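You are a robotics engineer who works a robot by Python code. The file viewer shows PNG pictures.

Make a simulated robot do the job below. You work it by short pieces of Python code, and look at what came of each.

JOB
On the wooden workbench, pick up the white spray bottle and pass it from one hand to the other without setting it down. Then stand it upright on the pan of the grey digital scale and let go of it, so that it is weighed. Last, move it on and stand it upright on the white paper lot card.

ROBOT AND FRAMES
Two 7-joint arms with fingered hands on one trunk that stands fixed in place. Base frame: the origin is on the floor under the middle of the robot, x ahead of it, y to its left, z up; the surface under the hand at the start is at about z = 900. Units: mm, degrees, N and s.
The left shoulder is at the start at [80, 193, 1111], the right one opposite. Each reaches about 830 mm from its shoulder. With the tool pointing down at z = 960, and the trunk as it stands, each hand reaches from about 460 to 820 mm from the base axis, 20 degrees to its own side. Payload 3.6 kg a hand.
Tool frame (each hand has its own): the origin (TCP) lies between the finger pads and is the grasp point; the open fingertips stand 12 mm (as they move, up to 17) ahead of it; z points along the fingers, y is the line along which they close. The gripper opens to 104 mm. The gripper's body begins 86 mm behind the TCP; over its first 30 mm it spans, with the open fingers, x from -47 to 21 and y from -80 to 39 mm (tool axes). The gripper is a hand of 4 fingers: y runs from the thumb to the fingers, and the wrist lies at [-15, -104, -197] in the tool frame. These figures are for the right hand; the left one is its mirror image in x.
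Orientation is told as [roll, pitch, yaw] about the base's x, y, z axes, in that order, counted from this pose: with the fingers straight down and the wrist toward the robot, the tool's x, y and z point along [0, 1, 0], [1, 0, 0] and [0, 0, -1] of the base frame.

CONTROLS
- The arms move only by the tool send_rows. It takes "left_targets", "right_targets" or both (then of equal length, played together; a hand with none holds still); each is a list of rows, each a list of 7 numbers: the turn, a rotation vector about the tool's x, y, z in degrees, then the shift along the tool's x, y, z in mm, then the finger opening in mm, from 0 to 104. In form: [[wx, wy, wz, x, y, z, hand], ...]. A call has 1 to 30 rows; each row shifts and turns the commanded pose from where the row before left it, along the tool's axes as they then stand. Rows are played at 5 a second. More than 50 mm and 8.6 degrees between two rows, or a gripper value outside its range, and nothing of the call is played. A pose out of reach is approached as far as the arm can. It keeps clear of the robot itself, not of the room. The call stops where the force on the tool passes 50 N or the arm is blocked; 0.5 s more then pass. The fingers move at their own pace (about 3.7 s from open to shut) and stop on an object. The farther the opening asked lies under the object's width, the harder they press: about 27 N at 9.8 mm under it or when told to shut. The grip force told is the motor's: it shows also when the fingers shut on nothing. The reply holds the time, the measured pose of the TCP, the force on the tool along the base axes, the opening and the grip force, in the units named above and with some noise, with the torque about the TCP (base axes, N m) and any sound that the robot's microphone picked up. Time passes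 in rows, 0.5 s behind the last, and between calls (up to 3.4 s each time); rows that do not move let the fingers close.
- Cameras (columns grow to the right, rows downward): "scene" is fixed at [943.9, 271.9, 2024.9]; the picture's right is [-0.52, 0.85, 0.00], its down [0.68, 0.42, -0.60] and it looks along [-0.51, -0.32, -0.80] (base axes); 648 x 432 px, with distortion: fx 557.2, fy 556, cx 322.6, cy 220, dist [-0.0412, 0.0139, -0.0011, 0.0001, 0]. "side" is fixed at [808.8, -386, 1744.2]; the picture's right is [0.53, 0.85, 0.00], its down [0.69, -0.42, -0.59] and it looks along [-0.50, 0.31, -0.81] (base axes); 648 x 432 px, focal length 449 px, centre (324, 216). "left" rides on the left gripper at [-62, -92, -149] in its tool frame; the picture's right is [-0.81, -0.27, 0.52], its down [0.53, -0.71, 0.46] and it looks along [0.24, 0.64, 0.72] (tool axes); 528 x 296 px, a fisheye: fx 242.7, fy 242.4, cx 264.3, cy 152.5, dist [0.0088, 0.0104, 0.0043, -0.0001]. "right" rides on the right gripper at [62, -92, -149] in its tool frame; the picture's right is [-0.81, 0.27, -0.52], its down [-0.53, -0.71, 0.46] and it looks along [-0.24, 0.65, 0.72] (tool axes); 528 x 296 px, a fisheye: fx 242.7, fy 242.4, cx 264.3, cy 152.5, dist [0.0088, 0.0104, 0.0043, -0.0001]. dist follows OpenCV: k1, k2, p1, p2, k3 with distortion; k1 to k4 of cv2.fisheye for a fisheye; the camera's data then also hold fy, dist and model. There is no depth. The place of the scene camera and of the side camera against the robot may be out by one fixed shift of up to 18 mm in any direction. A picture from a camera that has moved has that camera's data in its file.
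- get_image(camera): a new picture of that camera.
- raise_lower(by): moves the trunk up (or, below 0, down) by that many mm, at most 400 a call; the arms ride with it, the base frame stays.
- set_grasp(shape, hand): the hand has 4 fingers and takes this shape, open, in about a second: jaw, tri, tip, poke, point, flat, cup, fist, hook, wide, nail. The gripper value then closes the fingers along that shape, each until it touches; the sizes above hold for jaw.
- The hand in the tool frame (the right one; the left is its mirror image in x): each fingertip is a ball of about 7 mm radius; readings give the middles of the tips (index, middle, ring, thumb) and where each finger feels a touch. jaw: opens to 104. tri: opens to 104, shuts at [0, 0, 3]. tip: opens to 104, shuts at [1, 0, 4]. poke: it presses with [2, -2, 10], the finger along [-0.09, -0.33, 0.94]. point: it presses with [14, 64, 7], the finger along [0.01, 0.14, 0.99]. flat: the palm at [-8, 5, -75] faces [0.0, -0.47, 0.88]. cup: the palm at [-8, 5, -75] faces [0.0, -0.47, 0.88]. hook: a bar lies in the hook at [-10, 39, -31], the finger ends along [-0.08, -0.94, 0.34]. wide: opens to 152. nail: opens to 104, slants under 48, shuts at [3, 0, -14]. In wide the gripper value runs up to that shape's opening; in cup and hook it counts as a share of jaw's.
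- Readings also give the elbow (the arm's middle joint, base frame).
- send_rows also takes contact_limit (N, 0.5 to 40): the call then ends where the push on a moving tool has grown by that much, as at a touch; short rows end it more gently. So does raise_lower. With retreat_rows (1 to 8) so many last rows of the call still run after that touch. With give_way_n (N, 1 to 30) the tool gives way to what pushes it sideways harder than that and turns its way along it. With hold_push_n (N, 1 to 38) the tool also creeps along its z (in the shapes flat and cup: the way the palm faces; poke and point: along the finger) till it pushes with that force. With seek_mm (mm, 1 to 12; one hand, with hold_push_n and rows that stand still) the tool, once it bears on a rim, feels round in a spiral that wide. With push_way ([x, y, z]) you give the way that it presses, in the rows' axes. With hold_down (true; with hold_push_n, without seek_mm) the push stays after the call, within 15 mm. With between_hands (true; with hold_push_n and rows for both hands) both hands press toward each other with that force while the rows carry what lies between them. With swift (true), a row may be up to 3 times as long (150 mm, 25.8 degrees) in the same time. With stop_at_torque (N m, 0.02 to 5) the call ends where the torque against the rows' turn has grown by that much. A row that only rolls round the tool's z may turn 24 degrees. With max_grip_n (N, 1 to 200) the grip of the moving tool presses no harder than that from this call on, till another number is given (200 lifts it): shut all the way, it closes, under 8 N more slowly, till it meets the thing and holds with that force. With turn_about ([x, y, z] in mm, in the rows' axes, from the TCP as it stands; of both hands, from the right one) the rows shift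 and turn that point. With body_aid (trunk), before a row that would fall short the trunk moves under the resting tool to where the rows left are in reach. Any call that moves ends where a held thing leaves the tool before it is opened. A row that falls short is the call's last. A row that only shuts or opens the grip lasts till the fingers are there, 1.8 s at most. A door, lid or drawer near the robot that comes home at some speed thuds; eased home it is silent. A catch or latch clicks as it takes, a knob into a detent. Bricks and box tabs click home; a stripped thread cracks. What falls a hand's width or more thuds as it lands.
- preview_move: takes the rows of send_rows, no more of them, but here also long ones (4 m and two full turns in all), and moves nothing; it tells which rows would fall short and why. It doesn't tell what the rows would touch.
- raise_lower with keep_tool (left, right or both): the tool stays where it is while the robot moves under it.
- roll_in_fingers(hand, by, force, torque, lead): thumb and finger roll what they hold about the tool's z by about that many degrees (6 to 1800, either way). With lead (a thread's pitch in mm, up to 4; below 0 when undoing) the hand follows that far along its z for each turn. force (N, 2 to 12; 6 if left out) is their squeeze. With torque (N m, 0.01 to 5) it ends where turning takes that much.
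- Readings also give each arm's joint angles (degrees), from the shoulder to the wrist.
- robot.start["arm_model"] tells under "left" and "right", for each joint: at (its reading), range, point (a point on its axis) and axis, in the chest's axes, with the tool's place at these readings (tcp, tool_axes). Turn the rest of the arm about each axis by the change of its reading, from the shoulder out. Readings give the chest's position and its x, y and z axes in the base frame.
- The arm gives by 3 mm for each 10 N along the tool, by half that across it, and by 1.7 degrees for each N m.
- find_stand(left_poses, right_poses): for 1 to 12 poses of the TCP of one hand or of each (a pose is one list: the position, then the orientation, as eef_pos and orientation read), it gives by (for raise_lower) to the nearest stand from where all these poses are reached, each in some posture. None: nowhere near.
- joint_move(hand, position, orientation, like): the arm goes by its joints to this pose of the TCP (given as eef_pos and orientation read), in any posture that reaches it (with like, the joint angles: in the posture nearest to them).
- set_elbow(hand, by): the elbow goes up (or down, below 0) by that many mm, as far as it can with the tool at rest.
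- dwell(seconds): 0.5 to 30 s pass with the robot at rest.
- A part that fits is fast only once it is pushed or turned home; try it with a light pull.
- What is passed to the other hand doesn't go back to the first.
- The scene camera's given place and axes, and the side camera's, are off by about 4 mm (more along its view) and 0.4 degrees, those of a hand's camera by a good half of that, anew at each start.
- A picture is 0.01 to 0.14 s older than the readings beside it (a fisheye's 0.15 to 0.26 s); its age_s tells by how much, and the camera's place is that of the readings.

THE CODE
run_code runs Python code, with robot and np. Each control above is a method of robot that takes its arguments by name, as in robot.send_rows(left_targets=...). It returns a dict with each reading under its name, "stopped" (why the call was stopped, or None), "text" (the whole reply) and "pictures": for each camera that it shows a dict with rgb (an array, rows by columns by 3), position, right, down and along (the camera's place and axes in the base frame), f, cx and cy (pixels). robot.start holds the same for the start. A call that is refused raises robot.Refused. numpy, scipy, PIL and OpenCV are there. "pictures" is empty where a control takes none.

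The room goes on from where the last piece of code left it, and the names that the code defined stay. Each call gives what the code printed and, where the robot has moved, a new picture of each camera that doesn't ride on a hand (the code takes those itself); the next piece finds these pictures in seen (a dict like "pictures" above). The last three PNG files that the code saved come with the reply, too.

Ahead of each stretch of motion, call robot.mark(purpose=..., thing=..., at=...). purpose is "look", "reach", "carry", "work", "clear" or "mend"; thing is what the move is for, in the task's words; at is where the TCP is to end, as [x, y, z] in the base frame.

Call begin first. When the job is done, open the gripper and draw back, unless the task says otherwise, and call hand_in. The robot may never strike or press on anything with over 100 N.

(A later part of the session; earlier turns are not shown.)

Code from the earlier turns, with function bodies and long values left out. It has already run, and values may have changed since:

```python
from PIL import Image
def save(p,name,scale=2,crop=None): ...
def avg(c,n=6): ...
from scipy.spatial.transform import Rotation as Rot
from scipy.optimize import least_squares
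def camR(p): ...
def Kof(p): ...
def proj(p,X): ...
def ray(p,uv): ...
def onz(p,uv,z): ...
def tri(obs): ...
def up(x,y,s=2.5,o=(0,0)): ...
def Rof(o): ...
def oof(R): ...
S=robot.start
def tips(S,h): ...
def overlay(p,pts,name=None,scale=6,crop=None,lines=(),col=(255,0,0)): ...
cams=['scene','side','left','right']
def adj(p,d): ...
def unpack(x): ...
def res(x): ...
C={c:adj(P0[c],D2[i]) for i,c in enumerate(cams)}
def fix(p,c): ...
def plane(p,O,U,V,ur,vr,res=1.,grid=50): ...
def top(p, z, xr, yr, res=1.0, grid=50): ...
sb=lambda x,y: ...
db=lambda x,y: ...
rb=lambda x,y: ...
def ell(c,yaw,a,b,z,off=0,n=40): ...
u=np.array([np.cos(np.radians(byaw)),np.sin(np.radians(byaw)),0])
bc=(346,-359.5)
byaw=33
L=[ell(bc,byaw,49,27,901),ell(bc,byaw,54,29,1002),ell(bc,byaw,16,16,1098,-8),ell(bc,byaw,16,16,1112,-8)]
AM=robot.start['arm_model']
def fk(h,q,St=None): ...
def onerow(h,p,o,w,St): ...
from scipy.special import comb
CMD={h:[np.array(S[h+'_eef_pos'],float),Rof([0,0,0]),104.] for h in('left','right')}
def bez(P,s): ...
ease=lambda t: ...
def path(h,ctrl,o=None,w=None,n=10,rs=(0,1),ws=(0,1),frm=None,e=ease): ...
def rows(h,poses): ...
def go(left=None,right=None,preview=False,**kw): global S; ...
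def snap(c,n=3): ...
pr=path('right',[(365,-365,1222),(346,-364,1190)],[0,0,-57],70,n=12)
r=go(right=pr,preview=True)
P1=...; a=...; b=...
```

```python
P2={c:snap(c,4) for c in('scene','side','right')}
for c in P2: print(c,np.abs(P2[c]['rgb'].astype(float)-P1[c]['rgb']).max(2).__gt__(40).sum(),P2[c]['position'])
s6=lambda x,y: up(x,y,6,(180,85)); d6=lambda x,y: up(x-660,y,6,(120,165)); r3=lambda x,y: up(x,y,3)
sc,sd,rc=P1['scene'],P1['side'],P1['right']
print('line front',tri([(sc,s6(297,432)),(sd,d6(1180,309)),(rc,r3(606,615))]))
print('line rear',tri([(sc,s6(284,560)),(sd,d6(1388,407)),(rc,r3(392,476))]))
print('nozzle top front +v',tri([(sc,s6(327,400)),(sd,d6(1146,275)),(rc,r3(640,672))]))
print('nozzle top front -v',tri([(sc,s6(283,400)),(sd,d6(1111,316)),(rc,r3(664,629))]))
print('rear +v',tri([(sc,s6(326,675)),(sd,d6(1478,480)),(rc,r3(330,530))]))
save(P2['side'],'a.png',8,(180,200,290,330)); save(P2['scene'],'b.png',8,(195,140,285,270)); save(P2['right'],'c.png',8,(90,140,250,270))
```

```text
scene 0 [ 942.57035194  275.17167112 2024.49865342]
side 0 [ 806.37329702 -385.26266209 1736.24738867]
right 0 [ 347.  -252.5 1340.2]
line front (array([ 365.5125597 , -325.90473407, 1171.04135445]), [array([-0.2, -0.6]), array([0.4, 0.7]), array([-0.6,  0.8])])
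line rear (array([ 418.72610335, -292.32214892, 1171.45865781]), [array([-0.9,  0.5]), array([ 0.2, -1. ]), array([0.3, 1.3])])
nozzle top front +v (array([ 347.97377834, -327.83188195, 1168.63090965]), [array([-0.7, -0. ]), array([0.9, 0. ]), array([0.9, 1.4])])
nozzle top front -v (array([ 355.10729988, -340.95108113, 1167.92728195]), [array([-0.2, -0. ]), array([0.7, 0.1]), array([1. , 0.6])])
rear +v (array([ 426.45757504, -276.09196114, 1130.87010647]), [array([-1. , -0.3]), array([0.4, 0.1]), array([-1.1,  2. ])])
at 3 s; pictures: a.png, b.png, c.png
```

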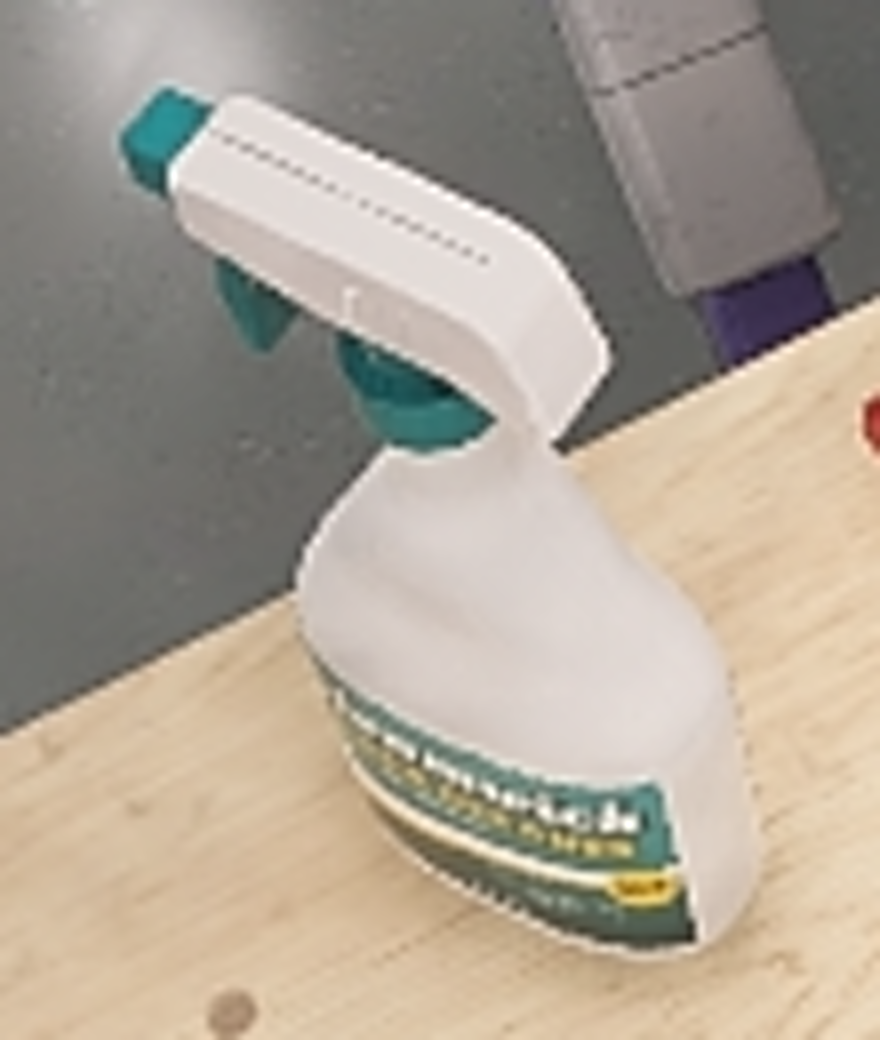

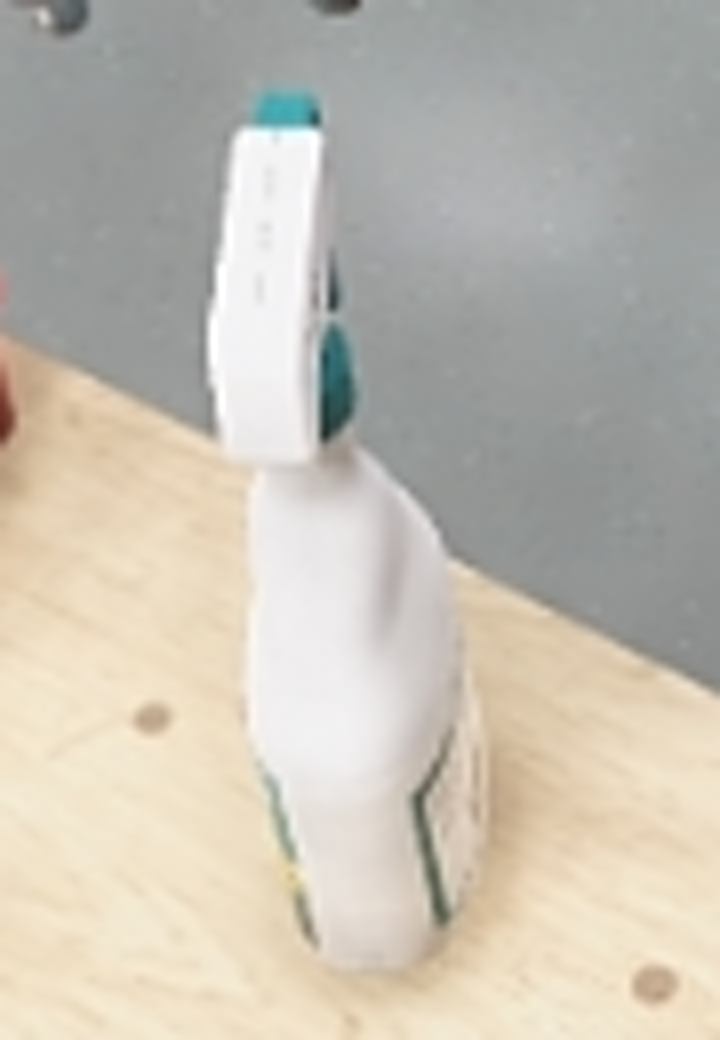

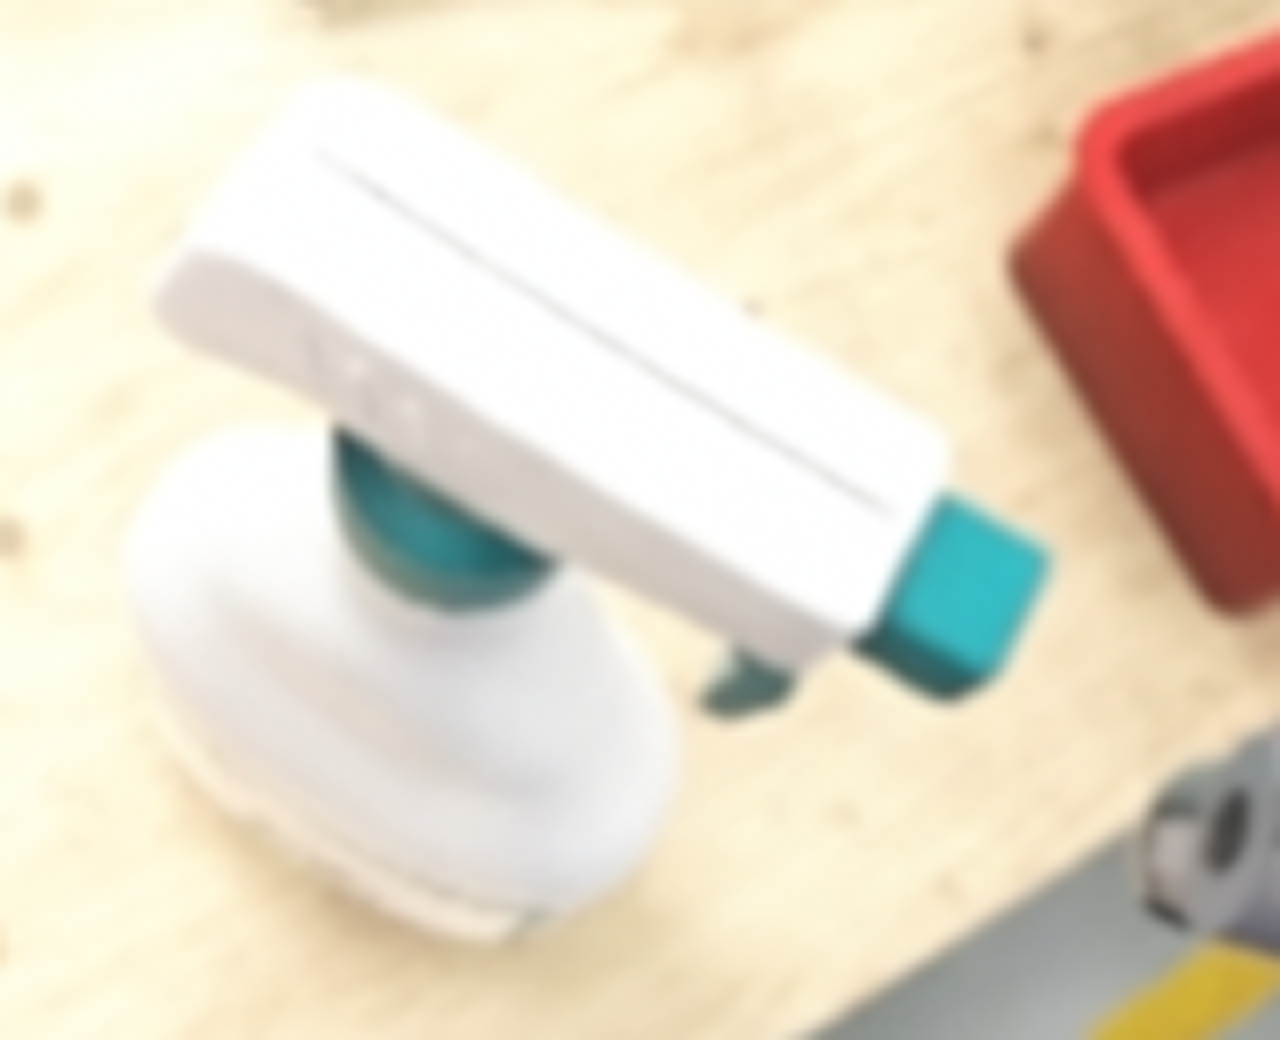

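```python
sc,sd,rc=P2['scene'],P2['side'],P2['right']
s8=lambda x,y: up(x,y,8,(195,140)); d8=lambda x,y: up(x,y,8,(180,200))
print('label top corner',tri([(sc,s8(270,772)),(sd,d8(660,780))]))
print('label bot corner',tri([(sc,s8(317,945)),(sd,d8(695,942))]))
bc=(402,-303); byaw=32.3
u=np.array([np.cos(np.radians(byaw)),np.sin(np.radians(byaw)),0]); v=np.array([-u[1],u[0],0]); O=np.array([bc[0],bc[1],899.])
Image.fromarray(np.hstack([plane(sd,O-14*v,u,(0,0,1),(-80,70),(170,300),.2,10),plane(rc,O+14*v,u,(0,0,1),(-80,70),(170,300),.2,10)])).save('a.png')
Image.fromarray(np.vstack([plane(p,O+[0,0,271],u,v,(-80,70),(-30,30),.2,10) for p in (sc,sd,rc)])).save('b.png')
L=[ell(bc,byaw,50,29,903),ell(bc,byaw,54,31,1002),ell(bc,byaw,16,16,1105),ell(bc,byaw,16,16,1125)]
Image.fromarray(np.hstack([overlay(sd,[],None,5,(180,200,290,330),L),overlay(sc,[],None,5,(195,140,285,270),L),overlay(rc,[],None,5,(90,140,250,270),L)])).save('c.png')
```

```text
label top corner (array([ 450.13474422, -293.83054432, 1003.54942464]), [array([-0.1,  0.2]), array([-0.1, -0.2])])
label bot corner (array([ 448.43590265, -294.690783  ,  911.25832313]), [array([-0.1,  0.2]), array([-0.1, -0.2])])
at 3 s; pictures: a.png, b.png, c.png
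```

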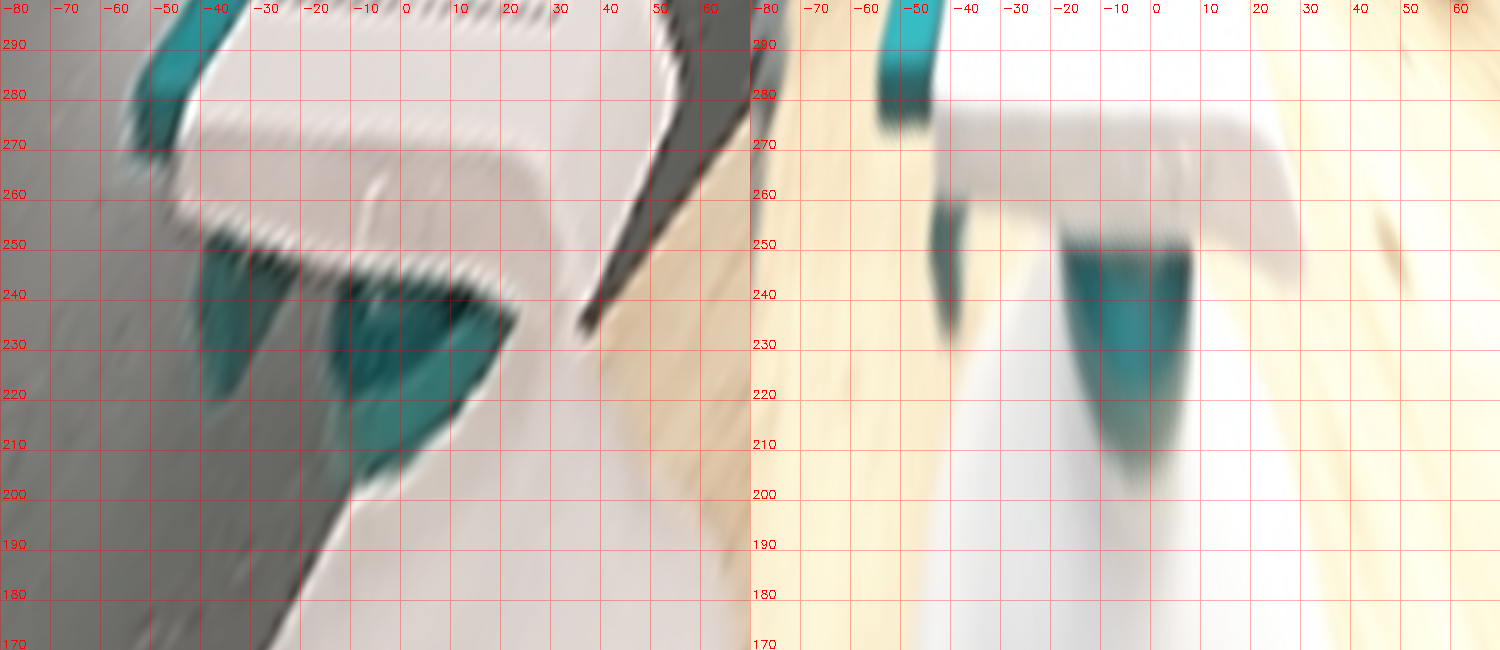

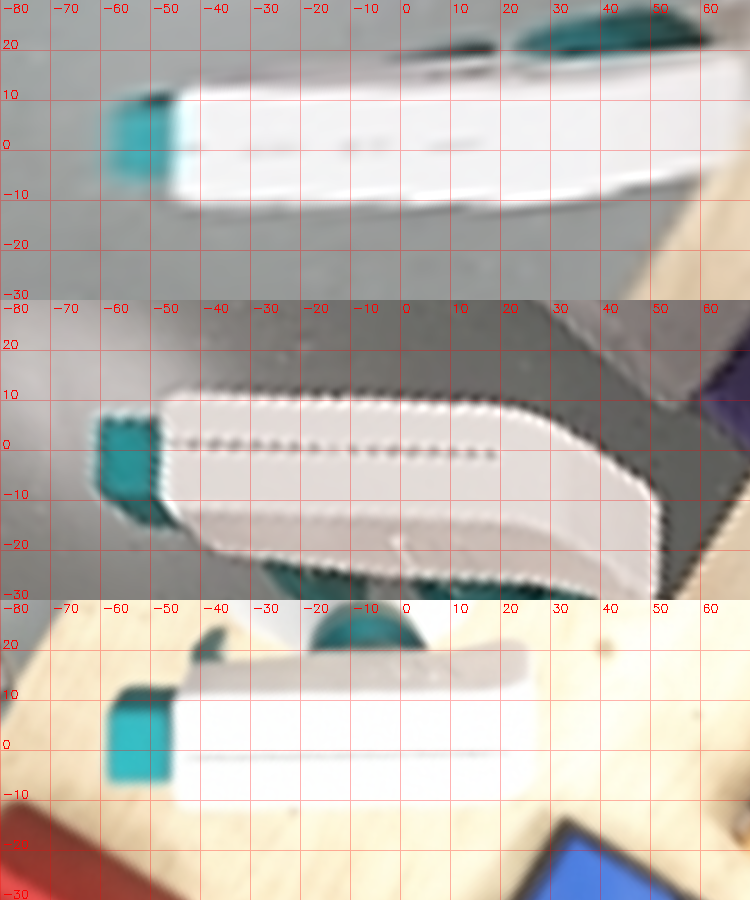

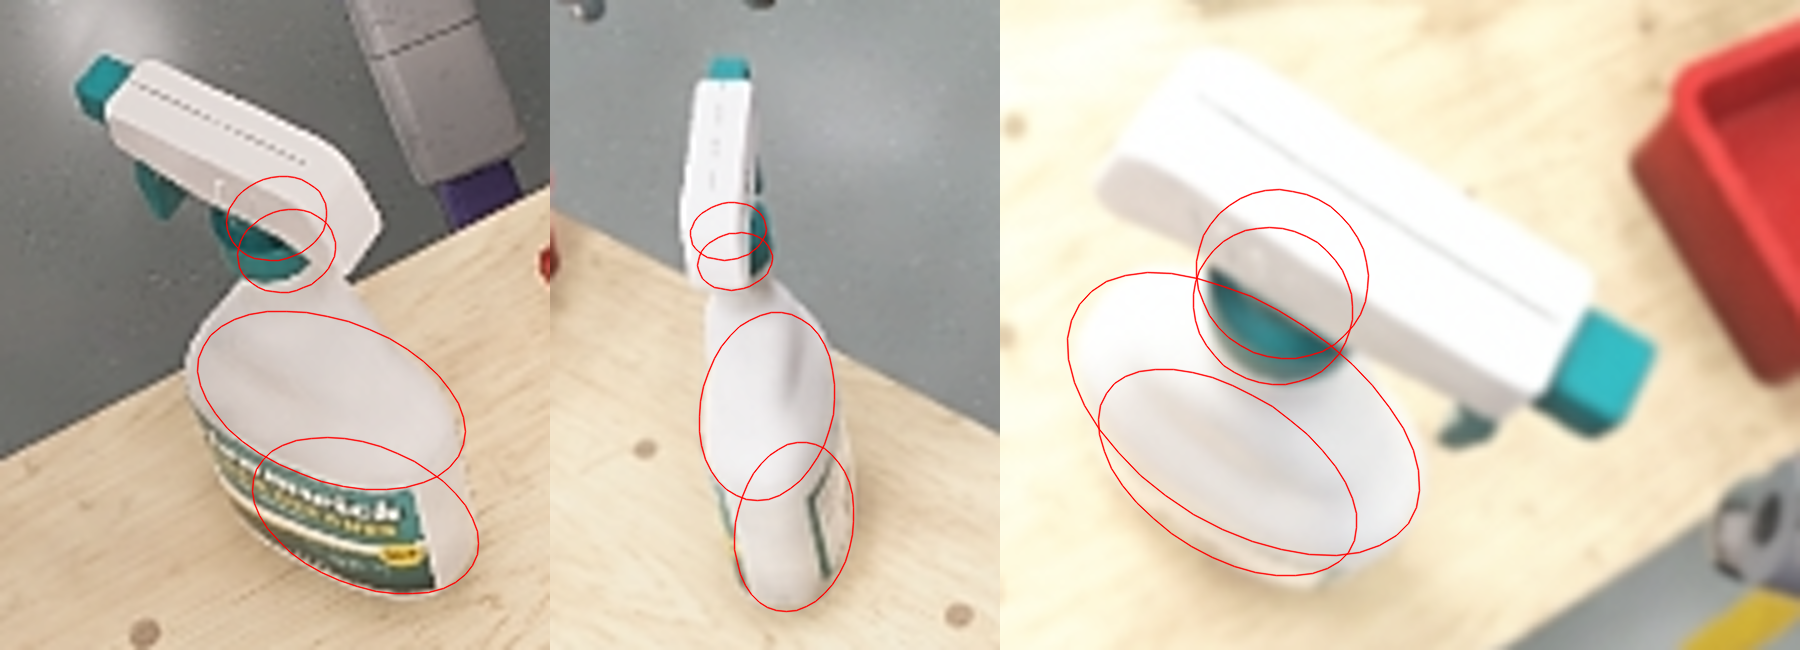

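```python
B=lambda a,b,z: np.array([bc[0],bc[1],z])+a*u+b*v
pr=path('right',[B(-60,2,1196),B(-5,0,1192),B(-1,0,1157)],[0,0,byaw-90],70,n=9)
for p,_,_ in pr: print(((p-O)@u).round(),((p-O)@v).round(),p[2].round())
r=go(right=pr,preview=True)
if 'every row is in reach' in r['text']:
    robot.mark(purpose='reach',thing='white spray bottle',at=[float(x) for x in pr[-1][0].round()])
    go(right=pr)
    P3={c:snap(c) for c in('scene','side','right')}
    overlay(P3['right'],tips(S,'right'),'c.png',5,(130,110,380,296))
    a=overlay(P3['scene'],tips(S,'right'),None,6,(180,115,290,275)); b=overlay(P3['side'],tips(S,'right'),None,6,(140,165,290,325))
    Image.fromarray(np.hstack([a,b])).save('a.png')
```

```text
-78.0 -19.0 1191.0
-71.0 -14.0 1192.0
-59.0 -8.0 1192.0
-43.0 -3.0 1191.0
-26.0 -1.0 1186.0
-13.0 -0.0 1178.0
-5.0 0.0 1169.0
-2.0 0.0 1160.0
-1.0 -0.0 1157.0
right_targets 9 max 0.1 17.4
every row is in reach
right fingertips at the last pose, as now bent (base frame): [[427.0, -332.0, 1155.0], [414.0, -343.0, 1155.0], [401.0, -352.0, 1159.0], [382.0, -271.0, 1155.0]]
t: 5.1
left_eef_pos: [555.2, 72.6, 1189.5]
left_orientation: [0.0, 0.2, 0.0]
left_wrist_force: [1.1, 0.0, -0.4]
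left_wrist_torque: [0.0, 0.01, 0.0]
left_width: 103.7
left_grasp_force: 0.1
left_shape: jaw
left_fingertips: [[-5.5, 58.0, 3.1], [11.4, 58.6, 4.2], [28.0, 60.3, -0.2], [0.1, -58.3, 1.4]]
left_joint angles: [133.5, 20.8, -51.4, 87.5, 62.3, -115.2, 52.2]
left_elbow: [366.1, 283.1, 1187.9]
right_eef_pos: [400.5, -302.6, 1158.0]
right_orientation: [-0.1, -0.2, -57.7]
right_wrist_force: [-0.2, 0.0, -0.2]
right_wrist_torque: [0.0, -0.01, -0.04]
right_width: 72.1
right_grasp_force: 0.0
right_shape: jaw
right_fingertips: [[5.7, 41.7, 3.8], [-10.6, 42.0, 3.7], [-26.5, 42.3, -0.7], [0.0, -43.2, 3.5]]
right_joint angles: [32.7, 136.1, 29.8, 119.8, 106.7, -93.0, 98.6]
right_elbow: [102.2, -395.1, 1346.2]
right joints allow a turn about the tool's z of: [50.0, -190.0]
trunk travel left (down, up): [-344.0, 193.0]
chest position: [62.9, 1.3, 1121.7]
chest axes: [[0.8477, 0.0001, -0.5305], [0.0, 1.0, 0.0001], [0.5305, 0.0, 0.8477]]
at 5 s; pictures: scene, side, c.png, a.png
```

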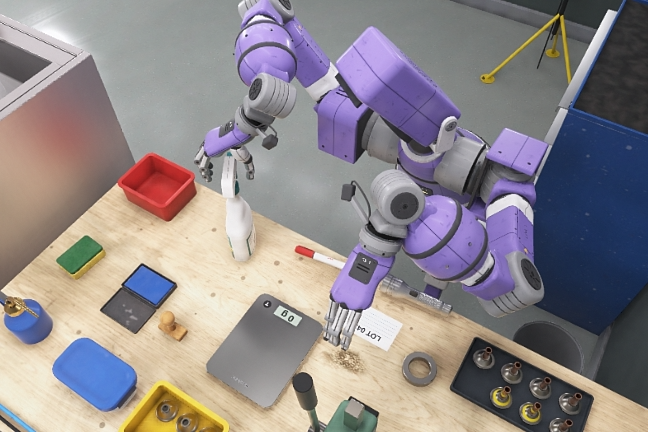

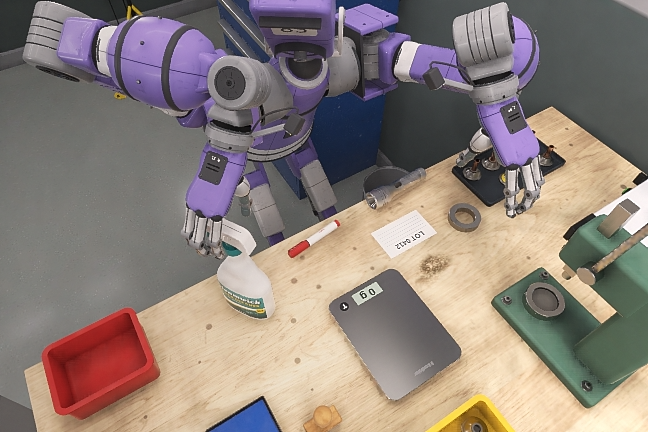

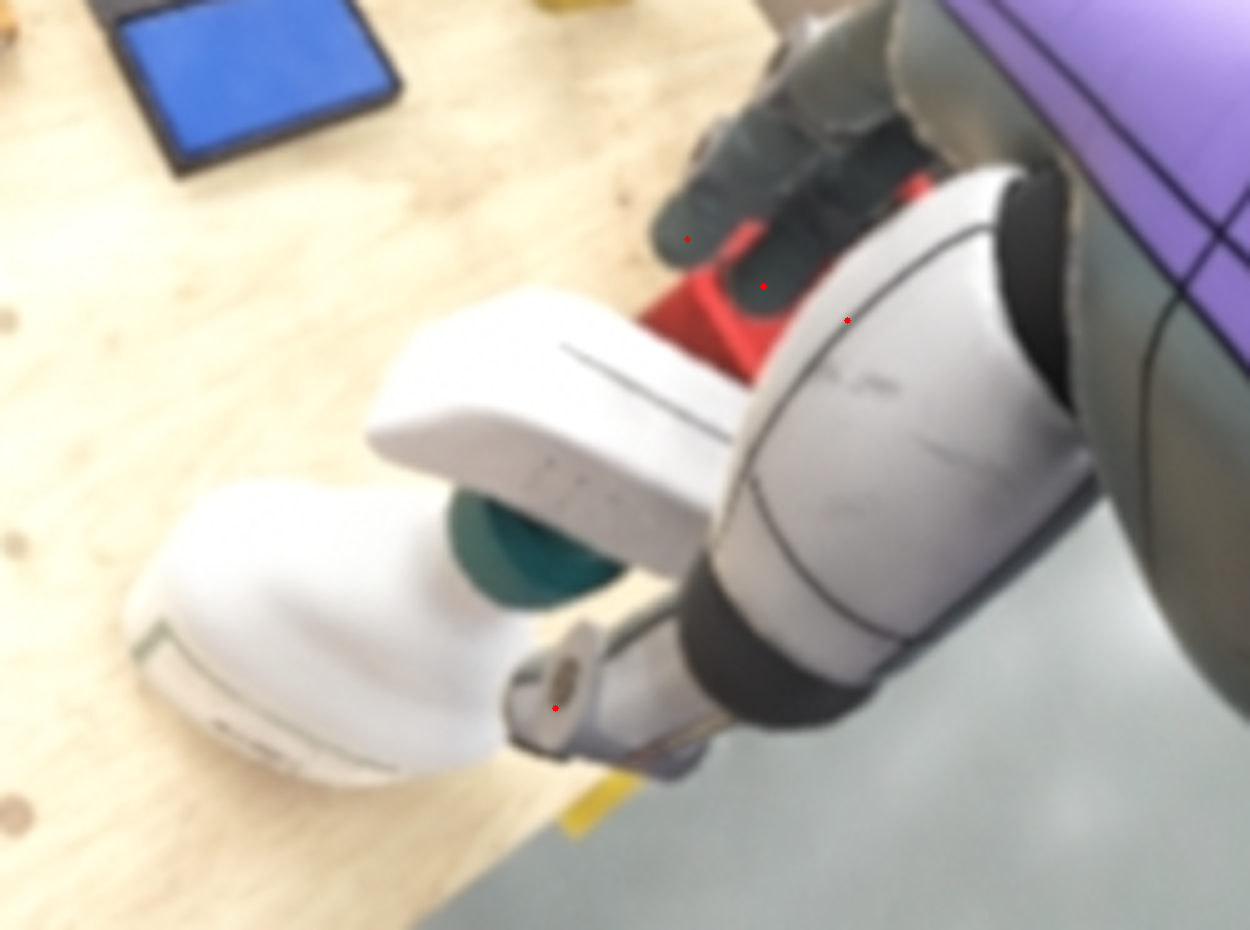

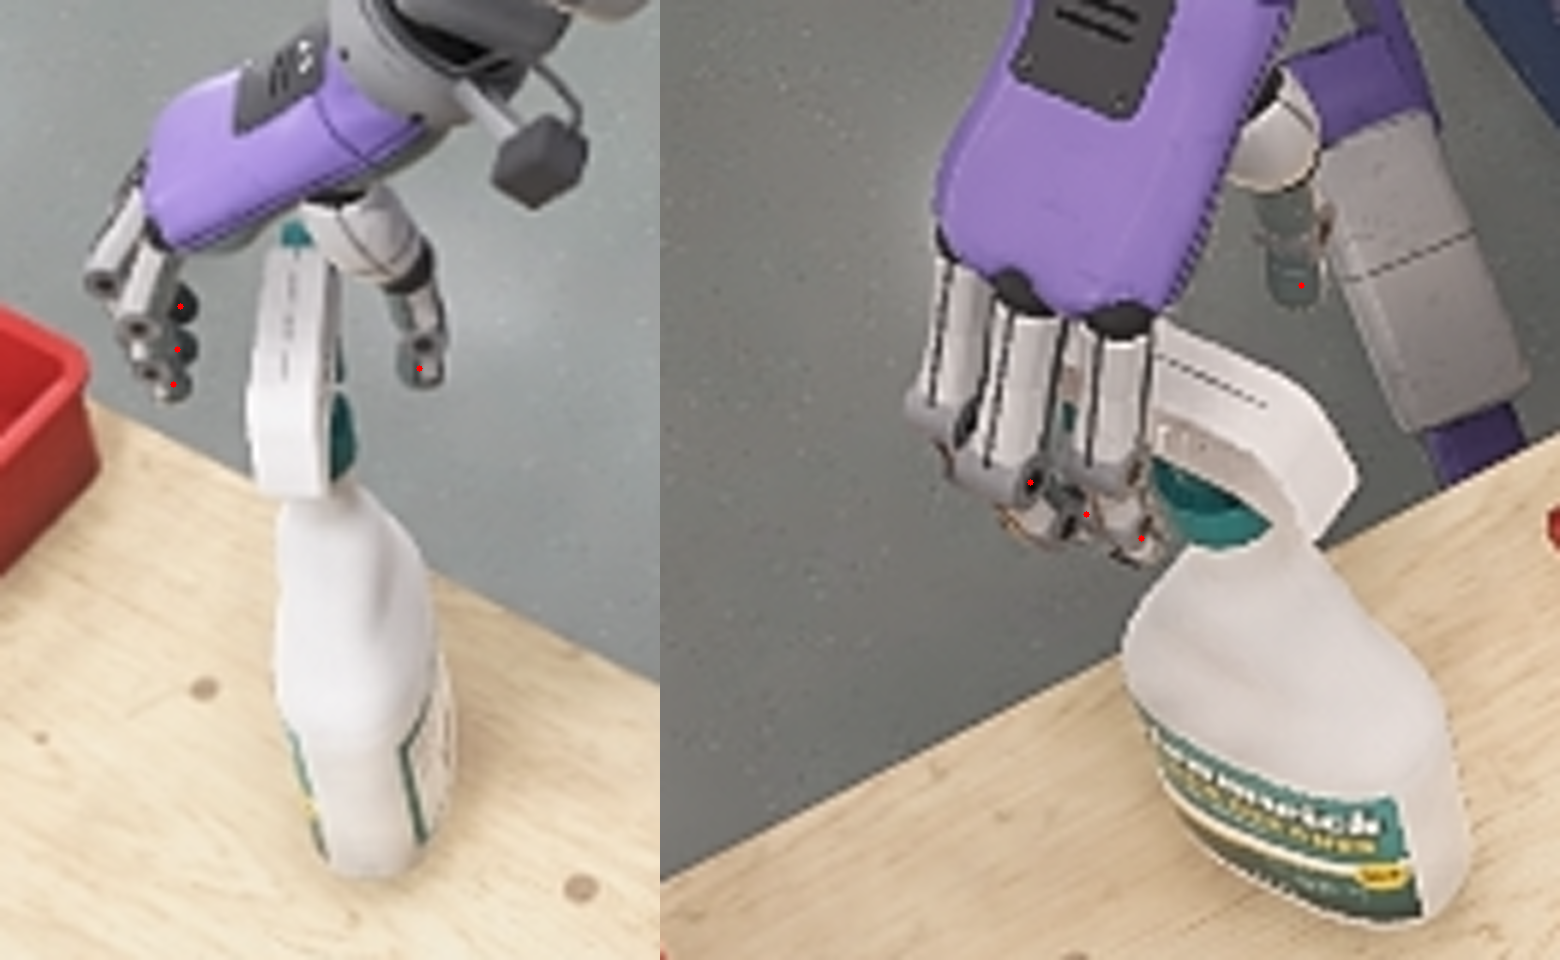

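```python
def hold(h,w,n): return [[CMD[h][0].copy(),CMD[h][1].copy(),w] for _ in range(n)]
go(right=hold('right',0,4))
P4={c:snap(c) for c in('scene','side','right')}; S4=S
overlay(P4['right'],tips(S,'right'),'c.png',5,(130,110,380,296))
a=overlay(P4['scene'],tips(S,'right'),None,6,(180,115,290,275)); b=overlay(P4['side'],tips(S,'right'),None,6,(140,165,290,325))
Image.fromarray(np.hstack([a,b])).save('a.png')
```

```text
t: 8.1
left_eef_pos: [555.0, 72.4, 1189.4]
left_orientation: [0.0, 0.2, 0.0]
left_wrist_force: [0.2, 0.1, -0.1]
left_mean force: [0.14, 0.05, -0.06]
left_wrist_torque: [0.01, 0.0, 0.0]
left_width: 103.7
left_grasp_force: 0.1
left_shape: jaw
left_fingertips: [[-5.5, 58.0, 3.1], [11.4, 58.6, 4.2], [28.0, 60.3, -0.2], [0.1, -58.3, 1.4]]
left_joint angles: [133.5, 20.8, -51.4, 87.5, 62.3, -115.2, 52.2]
left_elbow: [366.1, 283.1, 1187.9]
right_eef_pos: [400.6, -303.0, 1158.4]
right_orientation: [0.0, -0.2, -57.7]
right_wrist_force: [-1.2, -1.3, 0.7]
right_mean force: [-0.25, -0.39, 0.03]
right_wrist_torque: [-0.01, -0.08, 0.01]
right_width: 12.2
right_grasp_force: 27.1
right_shape: jaw
right_fingertips: [[5.6, 13.1, 4.5], [-11.1, 12.9, 3.7], [-26.9, 10.3, 0.0], [2.2, -19.0, 2.2]]
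right_touch: [[5.9, 9.9, 4.6], [-9.6, 8.1, 4.2], [-26.4, 6.1, 0.9], [1.6, -15.3, 2.9]]
right_joint angles: [32.7, 136.1, 29.8, 119.7, 106.6, -93.0, 98.5]
right_elbow: [100.0, -400.1, 1344.9]
right joints allow a turn about the tool's z of: [50.0, -190.0]
trunk travel left (down, up): [-344.0, 193.0]
chest position: [62.7, 1.3, 1121.7]
chest axes: [[0.8478, 0.0001, -0.5304], [0.0, 1.0, 0.0001], [0.5304, -0.0001, 0.8478]]
at 8 s; pictures: scene, side, c.png, a.png
```

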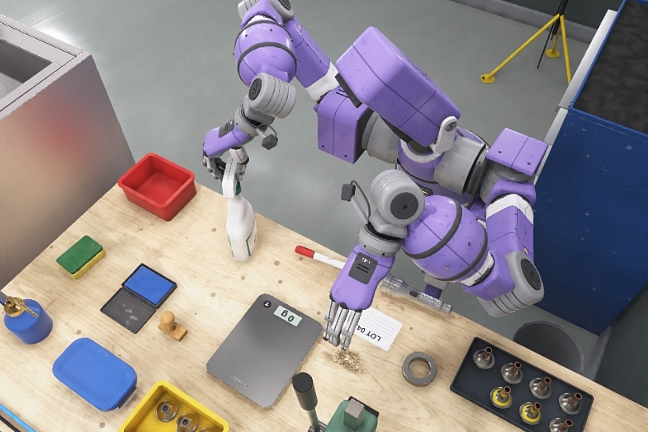

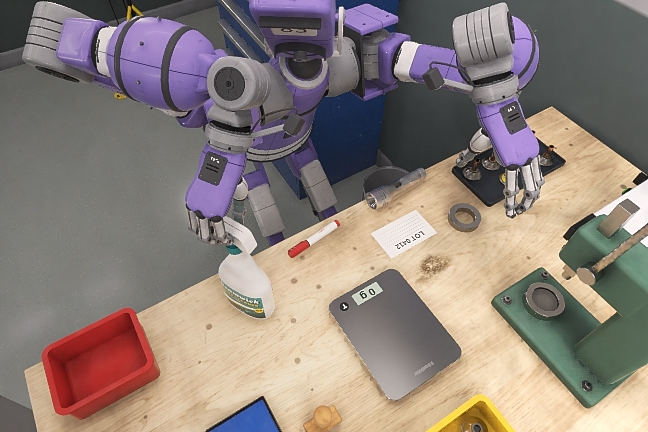

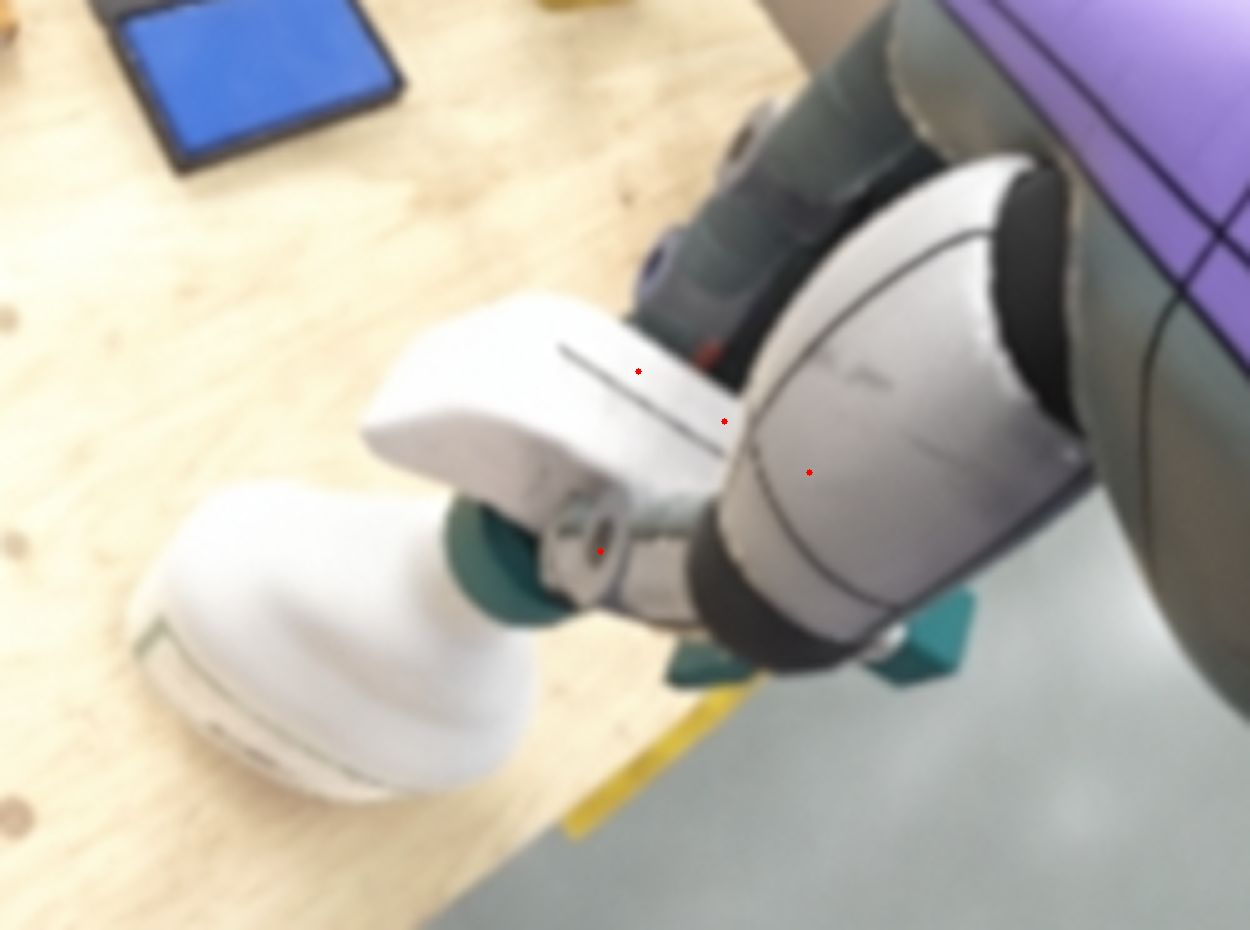

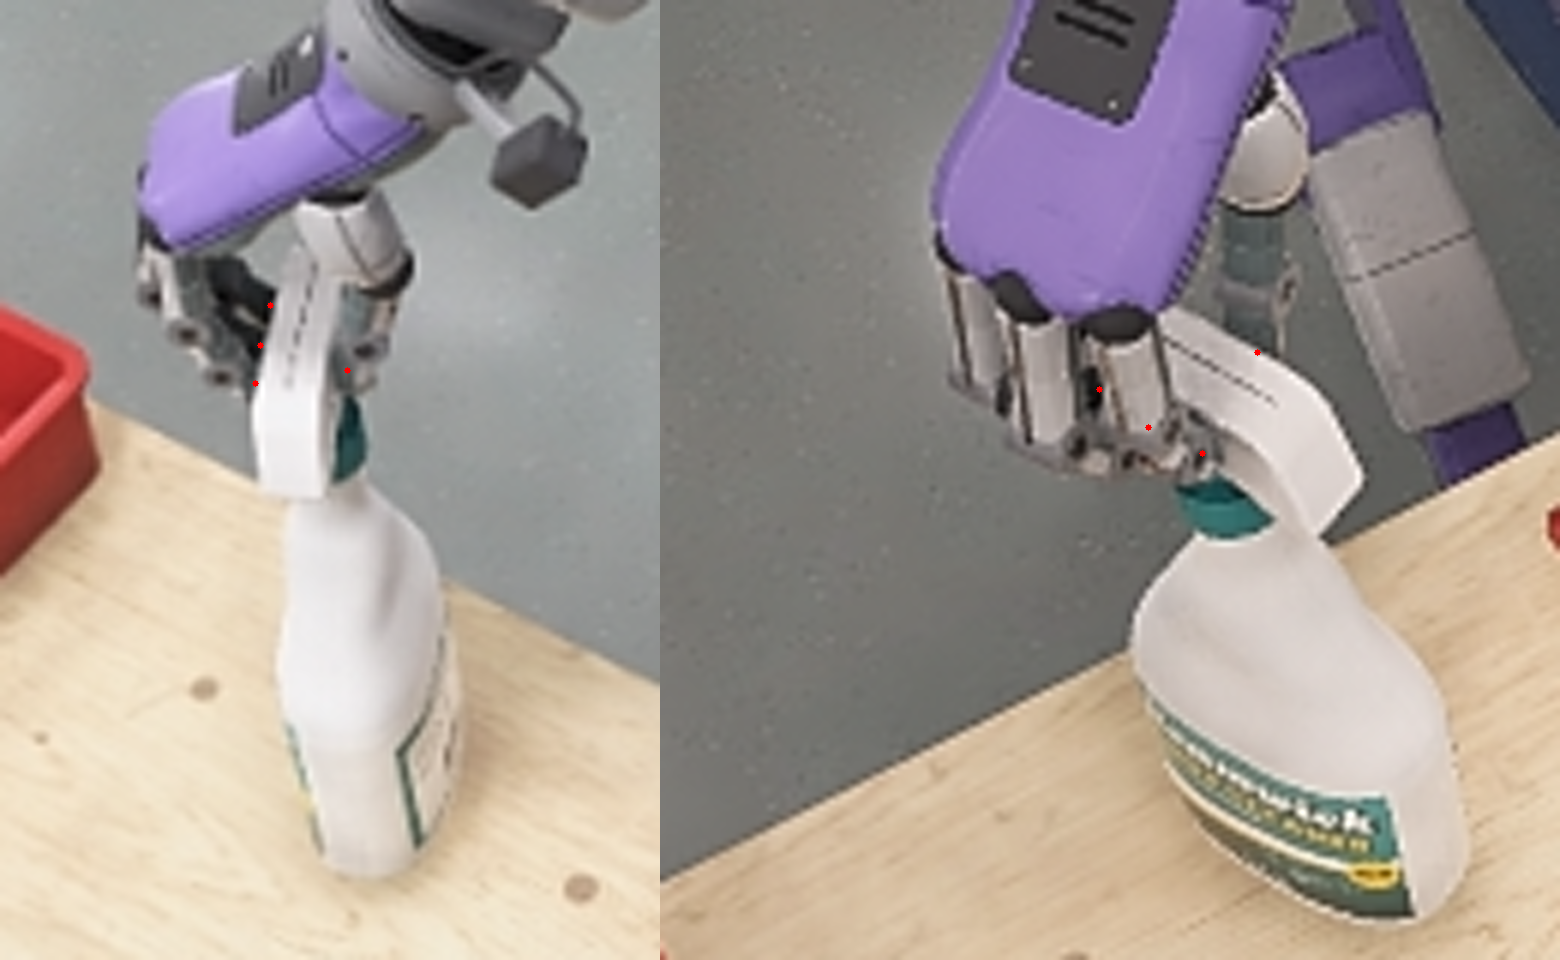

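```python
def iksim(h,poses,q0,St=None):
    q=np.array(q0,float); rg=np.array(AM[h]['range']); out=[]
    for p,R,_ in poses:
        qq=np.clip(q,rg[:,0]+.01,rg[:,1]-.01)
        def f(x):
            a,b,_=fk(h,x,St); return np.r_[a-p,3*np.degrees(Rot.from_matrix(b.T@R).as_rotvec()),.03*(x-qq)]
        s=least_squares(f,qq,bounds=(rg[:,0],rg[:,1])); q=s.x; out.append((q.copy(),np.linalg.norm(s.fun[:6]),fk(h,q,St)[2]))
    return out
H=np.array([520,-140,1235.])
pr1=path('right',[CMD['right'][0]+[0,0,35]],n=5)
pr2=path('right',[pr1[-1][0]+[10,10,40],H],[0,0,5],n=16,frm=pr1[-1])
pl1=hold('left',104,5); pl2=path('left',[(535,50,1140),(520,-30,1115)],[-57,0,0],n=16)
go(left=pl1+pl2,right=pr1+pr2,preview=True)
for q,e,pts in iksim('right',pr1+pr2,S['right_joint angles'])[4::4]: print(q.round(),e.round(1),pts[3].round(),pts[5].round())
pl3=path('left',[(520,-140,1075)],n=4,frm=pl2[-1]); pl4=path('left',[(598,-99,1016)],n=4,frm=pl3[-1]); pl5=path('left',[(425,61,998)],n=8,frm=pl4[-1]); pl6=path('left',[(425,150,1050)],n=4,frm=pl5[-1])
print()
for q,e,pts in iksim('left',pl2+pl3+pl4+pl5+pl6,S['left_joint angles'])[3::4]: print(q.round(),e.round(1),pts[3].round(),pts[5].round())
rr=[pr1[-1],pr2[7],pr2[-1],pr2[-1],[np.array([480,-330,1280.]),pr2[-1][1],0]]; rr+=[rr[-1]]*3
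go(left=[pl1[-1],pl2[7],pl2[-1],pl3[-1],pl3[-1],pl4[-1],pl5[-1],pl6[-1]],right=rr,preview=True);
```

```text
left_targets 21 max 5.3 12.7
right_targets 21 max 5.8 23.8
every row is in reach
left fingertips at the last pose, as now bent (base frame): [[578.0, -36.0, 1118.0], [579.0, -27.0, 1104.0], [580.0, -15.0, 1092.0], [461.0, -32.0, 1114.0]]
right fingertips at the last pose, as now bent (base frame): [[533.0, -132.0, 1232.0], [534.0, -149.0, 1233.0], [533.0, -165.0, 1237.0], [501.0, -139.0, 1234.0]]
[ 33. 138.  32. 114. 109. -96.  94.] 0.0 [  99. -390. 1353.] [ 333. -223. 1389.]
[ 34. 135.  34. 113. 108. -94.  84.] 0.0 [  97. -399. 1345.] [ 326. -229. 1401.]
[ 28. 135.  41. 107. 110. -86.  66.] 0.0 [ 117. -398. 1343.] [ 336. -225. 1420.]
[ 16. 141.  50.  97. 115. -76.  49.] 0.0 [ 169. -369. 1353.] [ 383. -191. 1430.]
[  9. 147.  55.  90. 118. -72.  40.] 0.0 [ 203. -343. 1355.] [ 417. -164. 1432.]

[ 128.   24.  -47.   94.   64. -112.   59.] 0.0 [ 371.  299. 1161.] [ 445.  109. 1367.]
[ 114.   28.  -38.  106.   66. -101.   71.] 0.0 [ 365.  322. 1095.] [ 432.  143. 1312.]
[ 99.  28. -32. 116.  62. -87.  82.] 0.0 [ 351.  325. 1023.] [ 420.  150. 1244.]
[ 92.  26. -31. 119.  58. -80.  86.] 0.0 [341. 316. 990.] [ 416.  144. 1210.]
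[ 92.  12. -44. 114.  41. -77.  92.] 0.0 [358. 238. 973.] [ 416.   34. 1170.]
[ 87.  17. -42. 100.  47. -62.  77.] 0.0 [342. 266. 955.] [ 494.   75. 1111.]
[ 75.  34. -35. 125.  51. -66.  83.] 0.0 [282. 353. 932.] [ 407.  155. 1102.]
[ 56.  55. -18. 143.  62. -58.  84.] 0.0 [180. 445. 953.] [ 321.  235. 1093.]
[ 42.  66.  11. 137.  90. -58.  67.] 0.0 [130. 480. 994.] [ 321.  324. 1145.]
left_targets 8 max 28.5 236.3
right_targets 8 max 31.4 199.3
every row is in reach
left fingertips at the last pose, as now bent (base frame): [[483.0, 144.0, 1054.0], [484.0, 153.0, 1039.0], [485.0, 165.0, 1027.0], [366.0, 148.0, 1049.0]]
right fingertips at the last pose, as now bent (base frame): [[493.0, -322.0, 1277.0], [494.0, -339.0, 1278.0], [494.0, -355.0, 1282.0], [461.0, -329.0, 1279.0]]
at 8 s; pictures: scene, side
```

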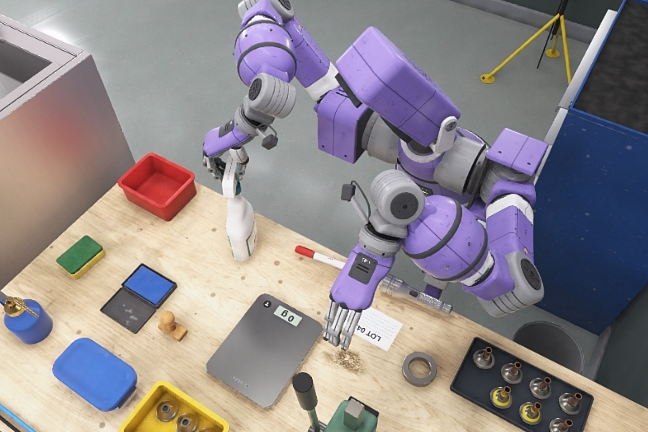

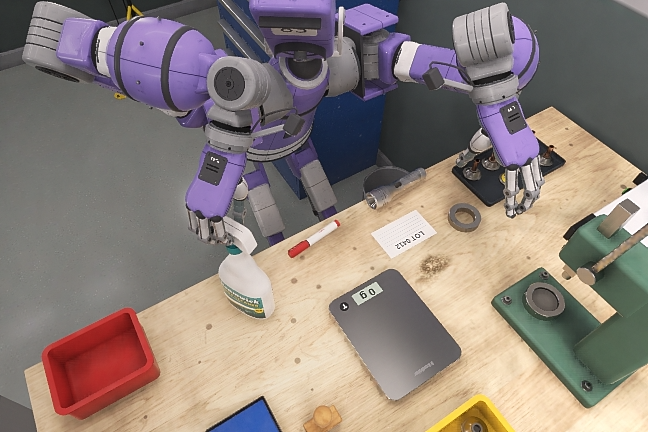

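```python
St=robot.start
f0=[np.array(St['right_eef_pos']),Rof([0,0,0]),104]
a=path('right',[(365,-365,1222),(346,-364,1190)],[0,0,-57],70,n=12,frm=f0); b=path('right',[B(-60,2,1196),B(-5,0,1192),B(-1,0,1157)],[0,0,byaw-90],70,n=9,frm=a[-1])
o=iksim('right',a+b,St['right_joint angles']); print(o[11][0].round(),o[-1][0].round())
def ikz(h,p,R,ez,q0,St=None):
    rg=np.array(AM[h]['range']); 
    def f(x):
        a,b,pts=fk(h,x,St); return np.r_[a-p,3*np.degrees(Rot.from_matrix(b.T@R).as_rotvec()),.1*(pts[3,2]-ez)]
    s=least_squares(f,np.clip(q0,rg[:,0]+.1,rg[:,1]-.1),bounds=(rg[:,0],rg[:,1])); return s.x,np.linalg.norm(s.fun[:6]),fk(h,s.x,St)[2]
for p in [(520,-30,1115),(520,-140,1075),(598,-99,1016),(425,61,998)]:
    q=[92,26,-31,119,58,-80,86]; print(p)
    for ez in (1000,1050,1100,1150,1200,1250,1300):
        q,e,pts=ikz('left',np.array(p),Rof([-57,0,0]),ez,q); print('  ',q.round(),e.round(1),pts[3].round())
for z in (800,900,1000,1100): print(z,onz(C['scene'],up(1430,275),z).round(),onz(C['scene'],up(1619,345),z).round())
print('floor corner',onz(C['scene'],up(1490,835),0).round(),onz(C['side'],up(750,495),0).round(),onz(C['side'],up(940,410),0).round())
```

```text
[ 55. 136.  11. 120. 109. -92.  83.] [ 38. 145.  20. 120. 112. -83.  95.]
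(520, -30, 1115)
   [ 94.  28. -34. 119.  59. -77.  88.] 0.0 [ 340.  328. 1000.]
   [104.  38. -48. 119.  64. -65.  95.] 0.0 [ 332.  370. 1050.]
   [116.  44. -63. 119.  67. -54. 100.] 0.0 [ 321.  394. 1100.]
   [131.  48. -81. 119.  69. -44. 106.] 0.0 [ 308.  405. 1150.]
   [146.  48. -99. 119.  70. -34. 112.] 0.0 [ 293.  406. 1200.]
   [ 160.   45. -116.  119.   68.  -23.  120.] 0.0 [ 276.  394. 1250.]
   [ 170.   40. -129.  119.   62.  -15.  132.] 0.1 [ 263.  377. 1287.]
(520, -140, 1075)
   [ 97.  17. -50. 114.  43. -72.  98.] 0.0 [ 365.  262. 1000.]
   [108.  23. -62. 114.  47. -63. 108.] 0.0 [ 371.  293. 1050.]
   [118.  27. -75. 114.  49. -55. 117.] 0.0 [ 370.  311. 1100.]
   [130.  29. -87. 114.  49. -46. 126.] 0.0 [ 365.  318. 1150.]
   [ 141.   28. -100.  114.   48.  -38.  136.] 0.0 [ 355.  315. 1200.]
   [ 152.   25. -113.  114.   42.  -30.  151.] 0.0 [ 339.  301. 1250.]
   [ 163.   20. -125.  114.   30.  -23.  172.] 0.1 [ 319.  276. 1296.]
(598, -99, 1016)
   [ 97.  25. -56. 100.  51. -53.  87.] 0.0 [ 352.  302. 1000.]
   [108.  29. -71. 100.  54. -43.  97.] 0.0 [ 358.  323. 1050.]
   [119.  31. -87. 100.  54. -34. 107.] 0.0 [ 361.  332. 1100.]
   [ 131.   31. -102.  100.   51.  -26.  120.] 0.0 [ 360.  328. 1150.]
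   [ 143.   27. -117.  100.   40.  -17.  142.] 0.0 [ 356.  313. 1200.]
   [ 150.   22. -128.  100.   18.  -13.  172.] 0.3 [ 350.  292. 1237.]
   [ 151.   22. -129.  100.   18.  -13.  172.] 1.5 [ 349.  290. 1240.]
(425, 61, 998)
   [ 64.  65. -30. 143.  60. -48.  90.] 0.0 [ 179.  470. 1000.]
   [ 82.  72. -51. 143.  57. -39.  98.] 0.0 [ 180.  484. 1050.]
   [115.  76. -87. 143.  50. -31. 109.] 0.0 [ 183.  489. 1100.]
   [ 150.   73. -125.  143.   39.  -24.  125.] 0.0 [ 188.  485. 1150.]
   [ 169.   66. -147.  143.   18.  -19.  149.] 0.1 [ 193.  473. 1197.]
   [ 169.   66. -147.  143.   19.  -19.  149.] 0.9 [ 194.  472. 1199.]
   [ 169.   65. -147.  143.   19.  -19.  149.] 1.8 [ 195.  471. 1200.]
800 [-621.  234.  800.] [-618.  474.  800.]
900 [-493.  238.  900.] [-491.  457.  900.]
1000 [-366.  241. 1000.] [-363.  441. 1000.]
1100 [-238.  244. 1100.] [-236.  425. 1100.]
floor corner [-410.  676.    0.] [-416.  232.    0.] [-404.  682.    0.]
at 8 s; pictures: none, as the robot has not moved
```

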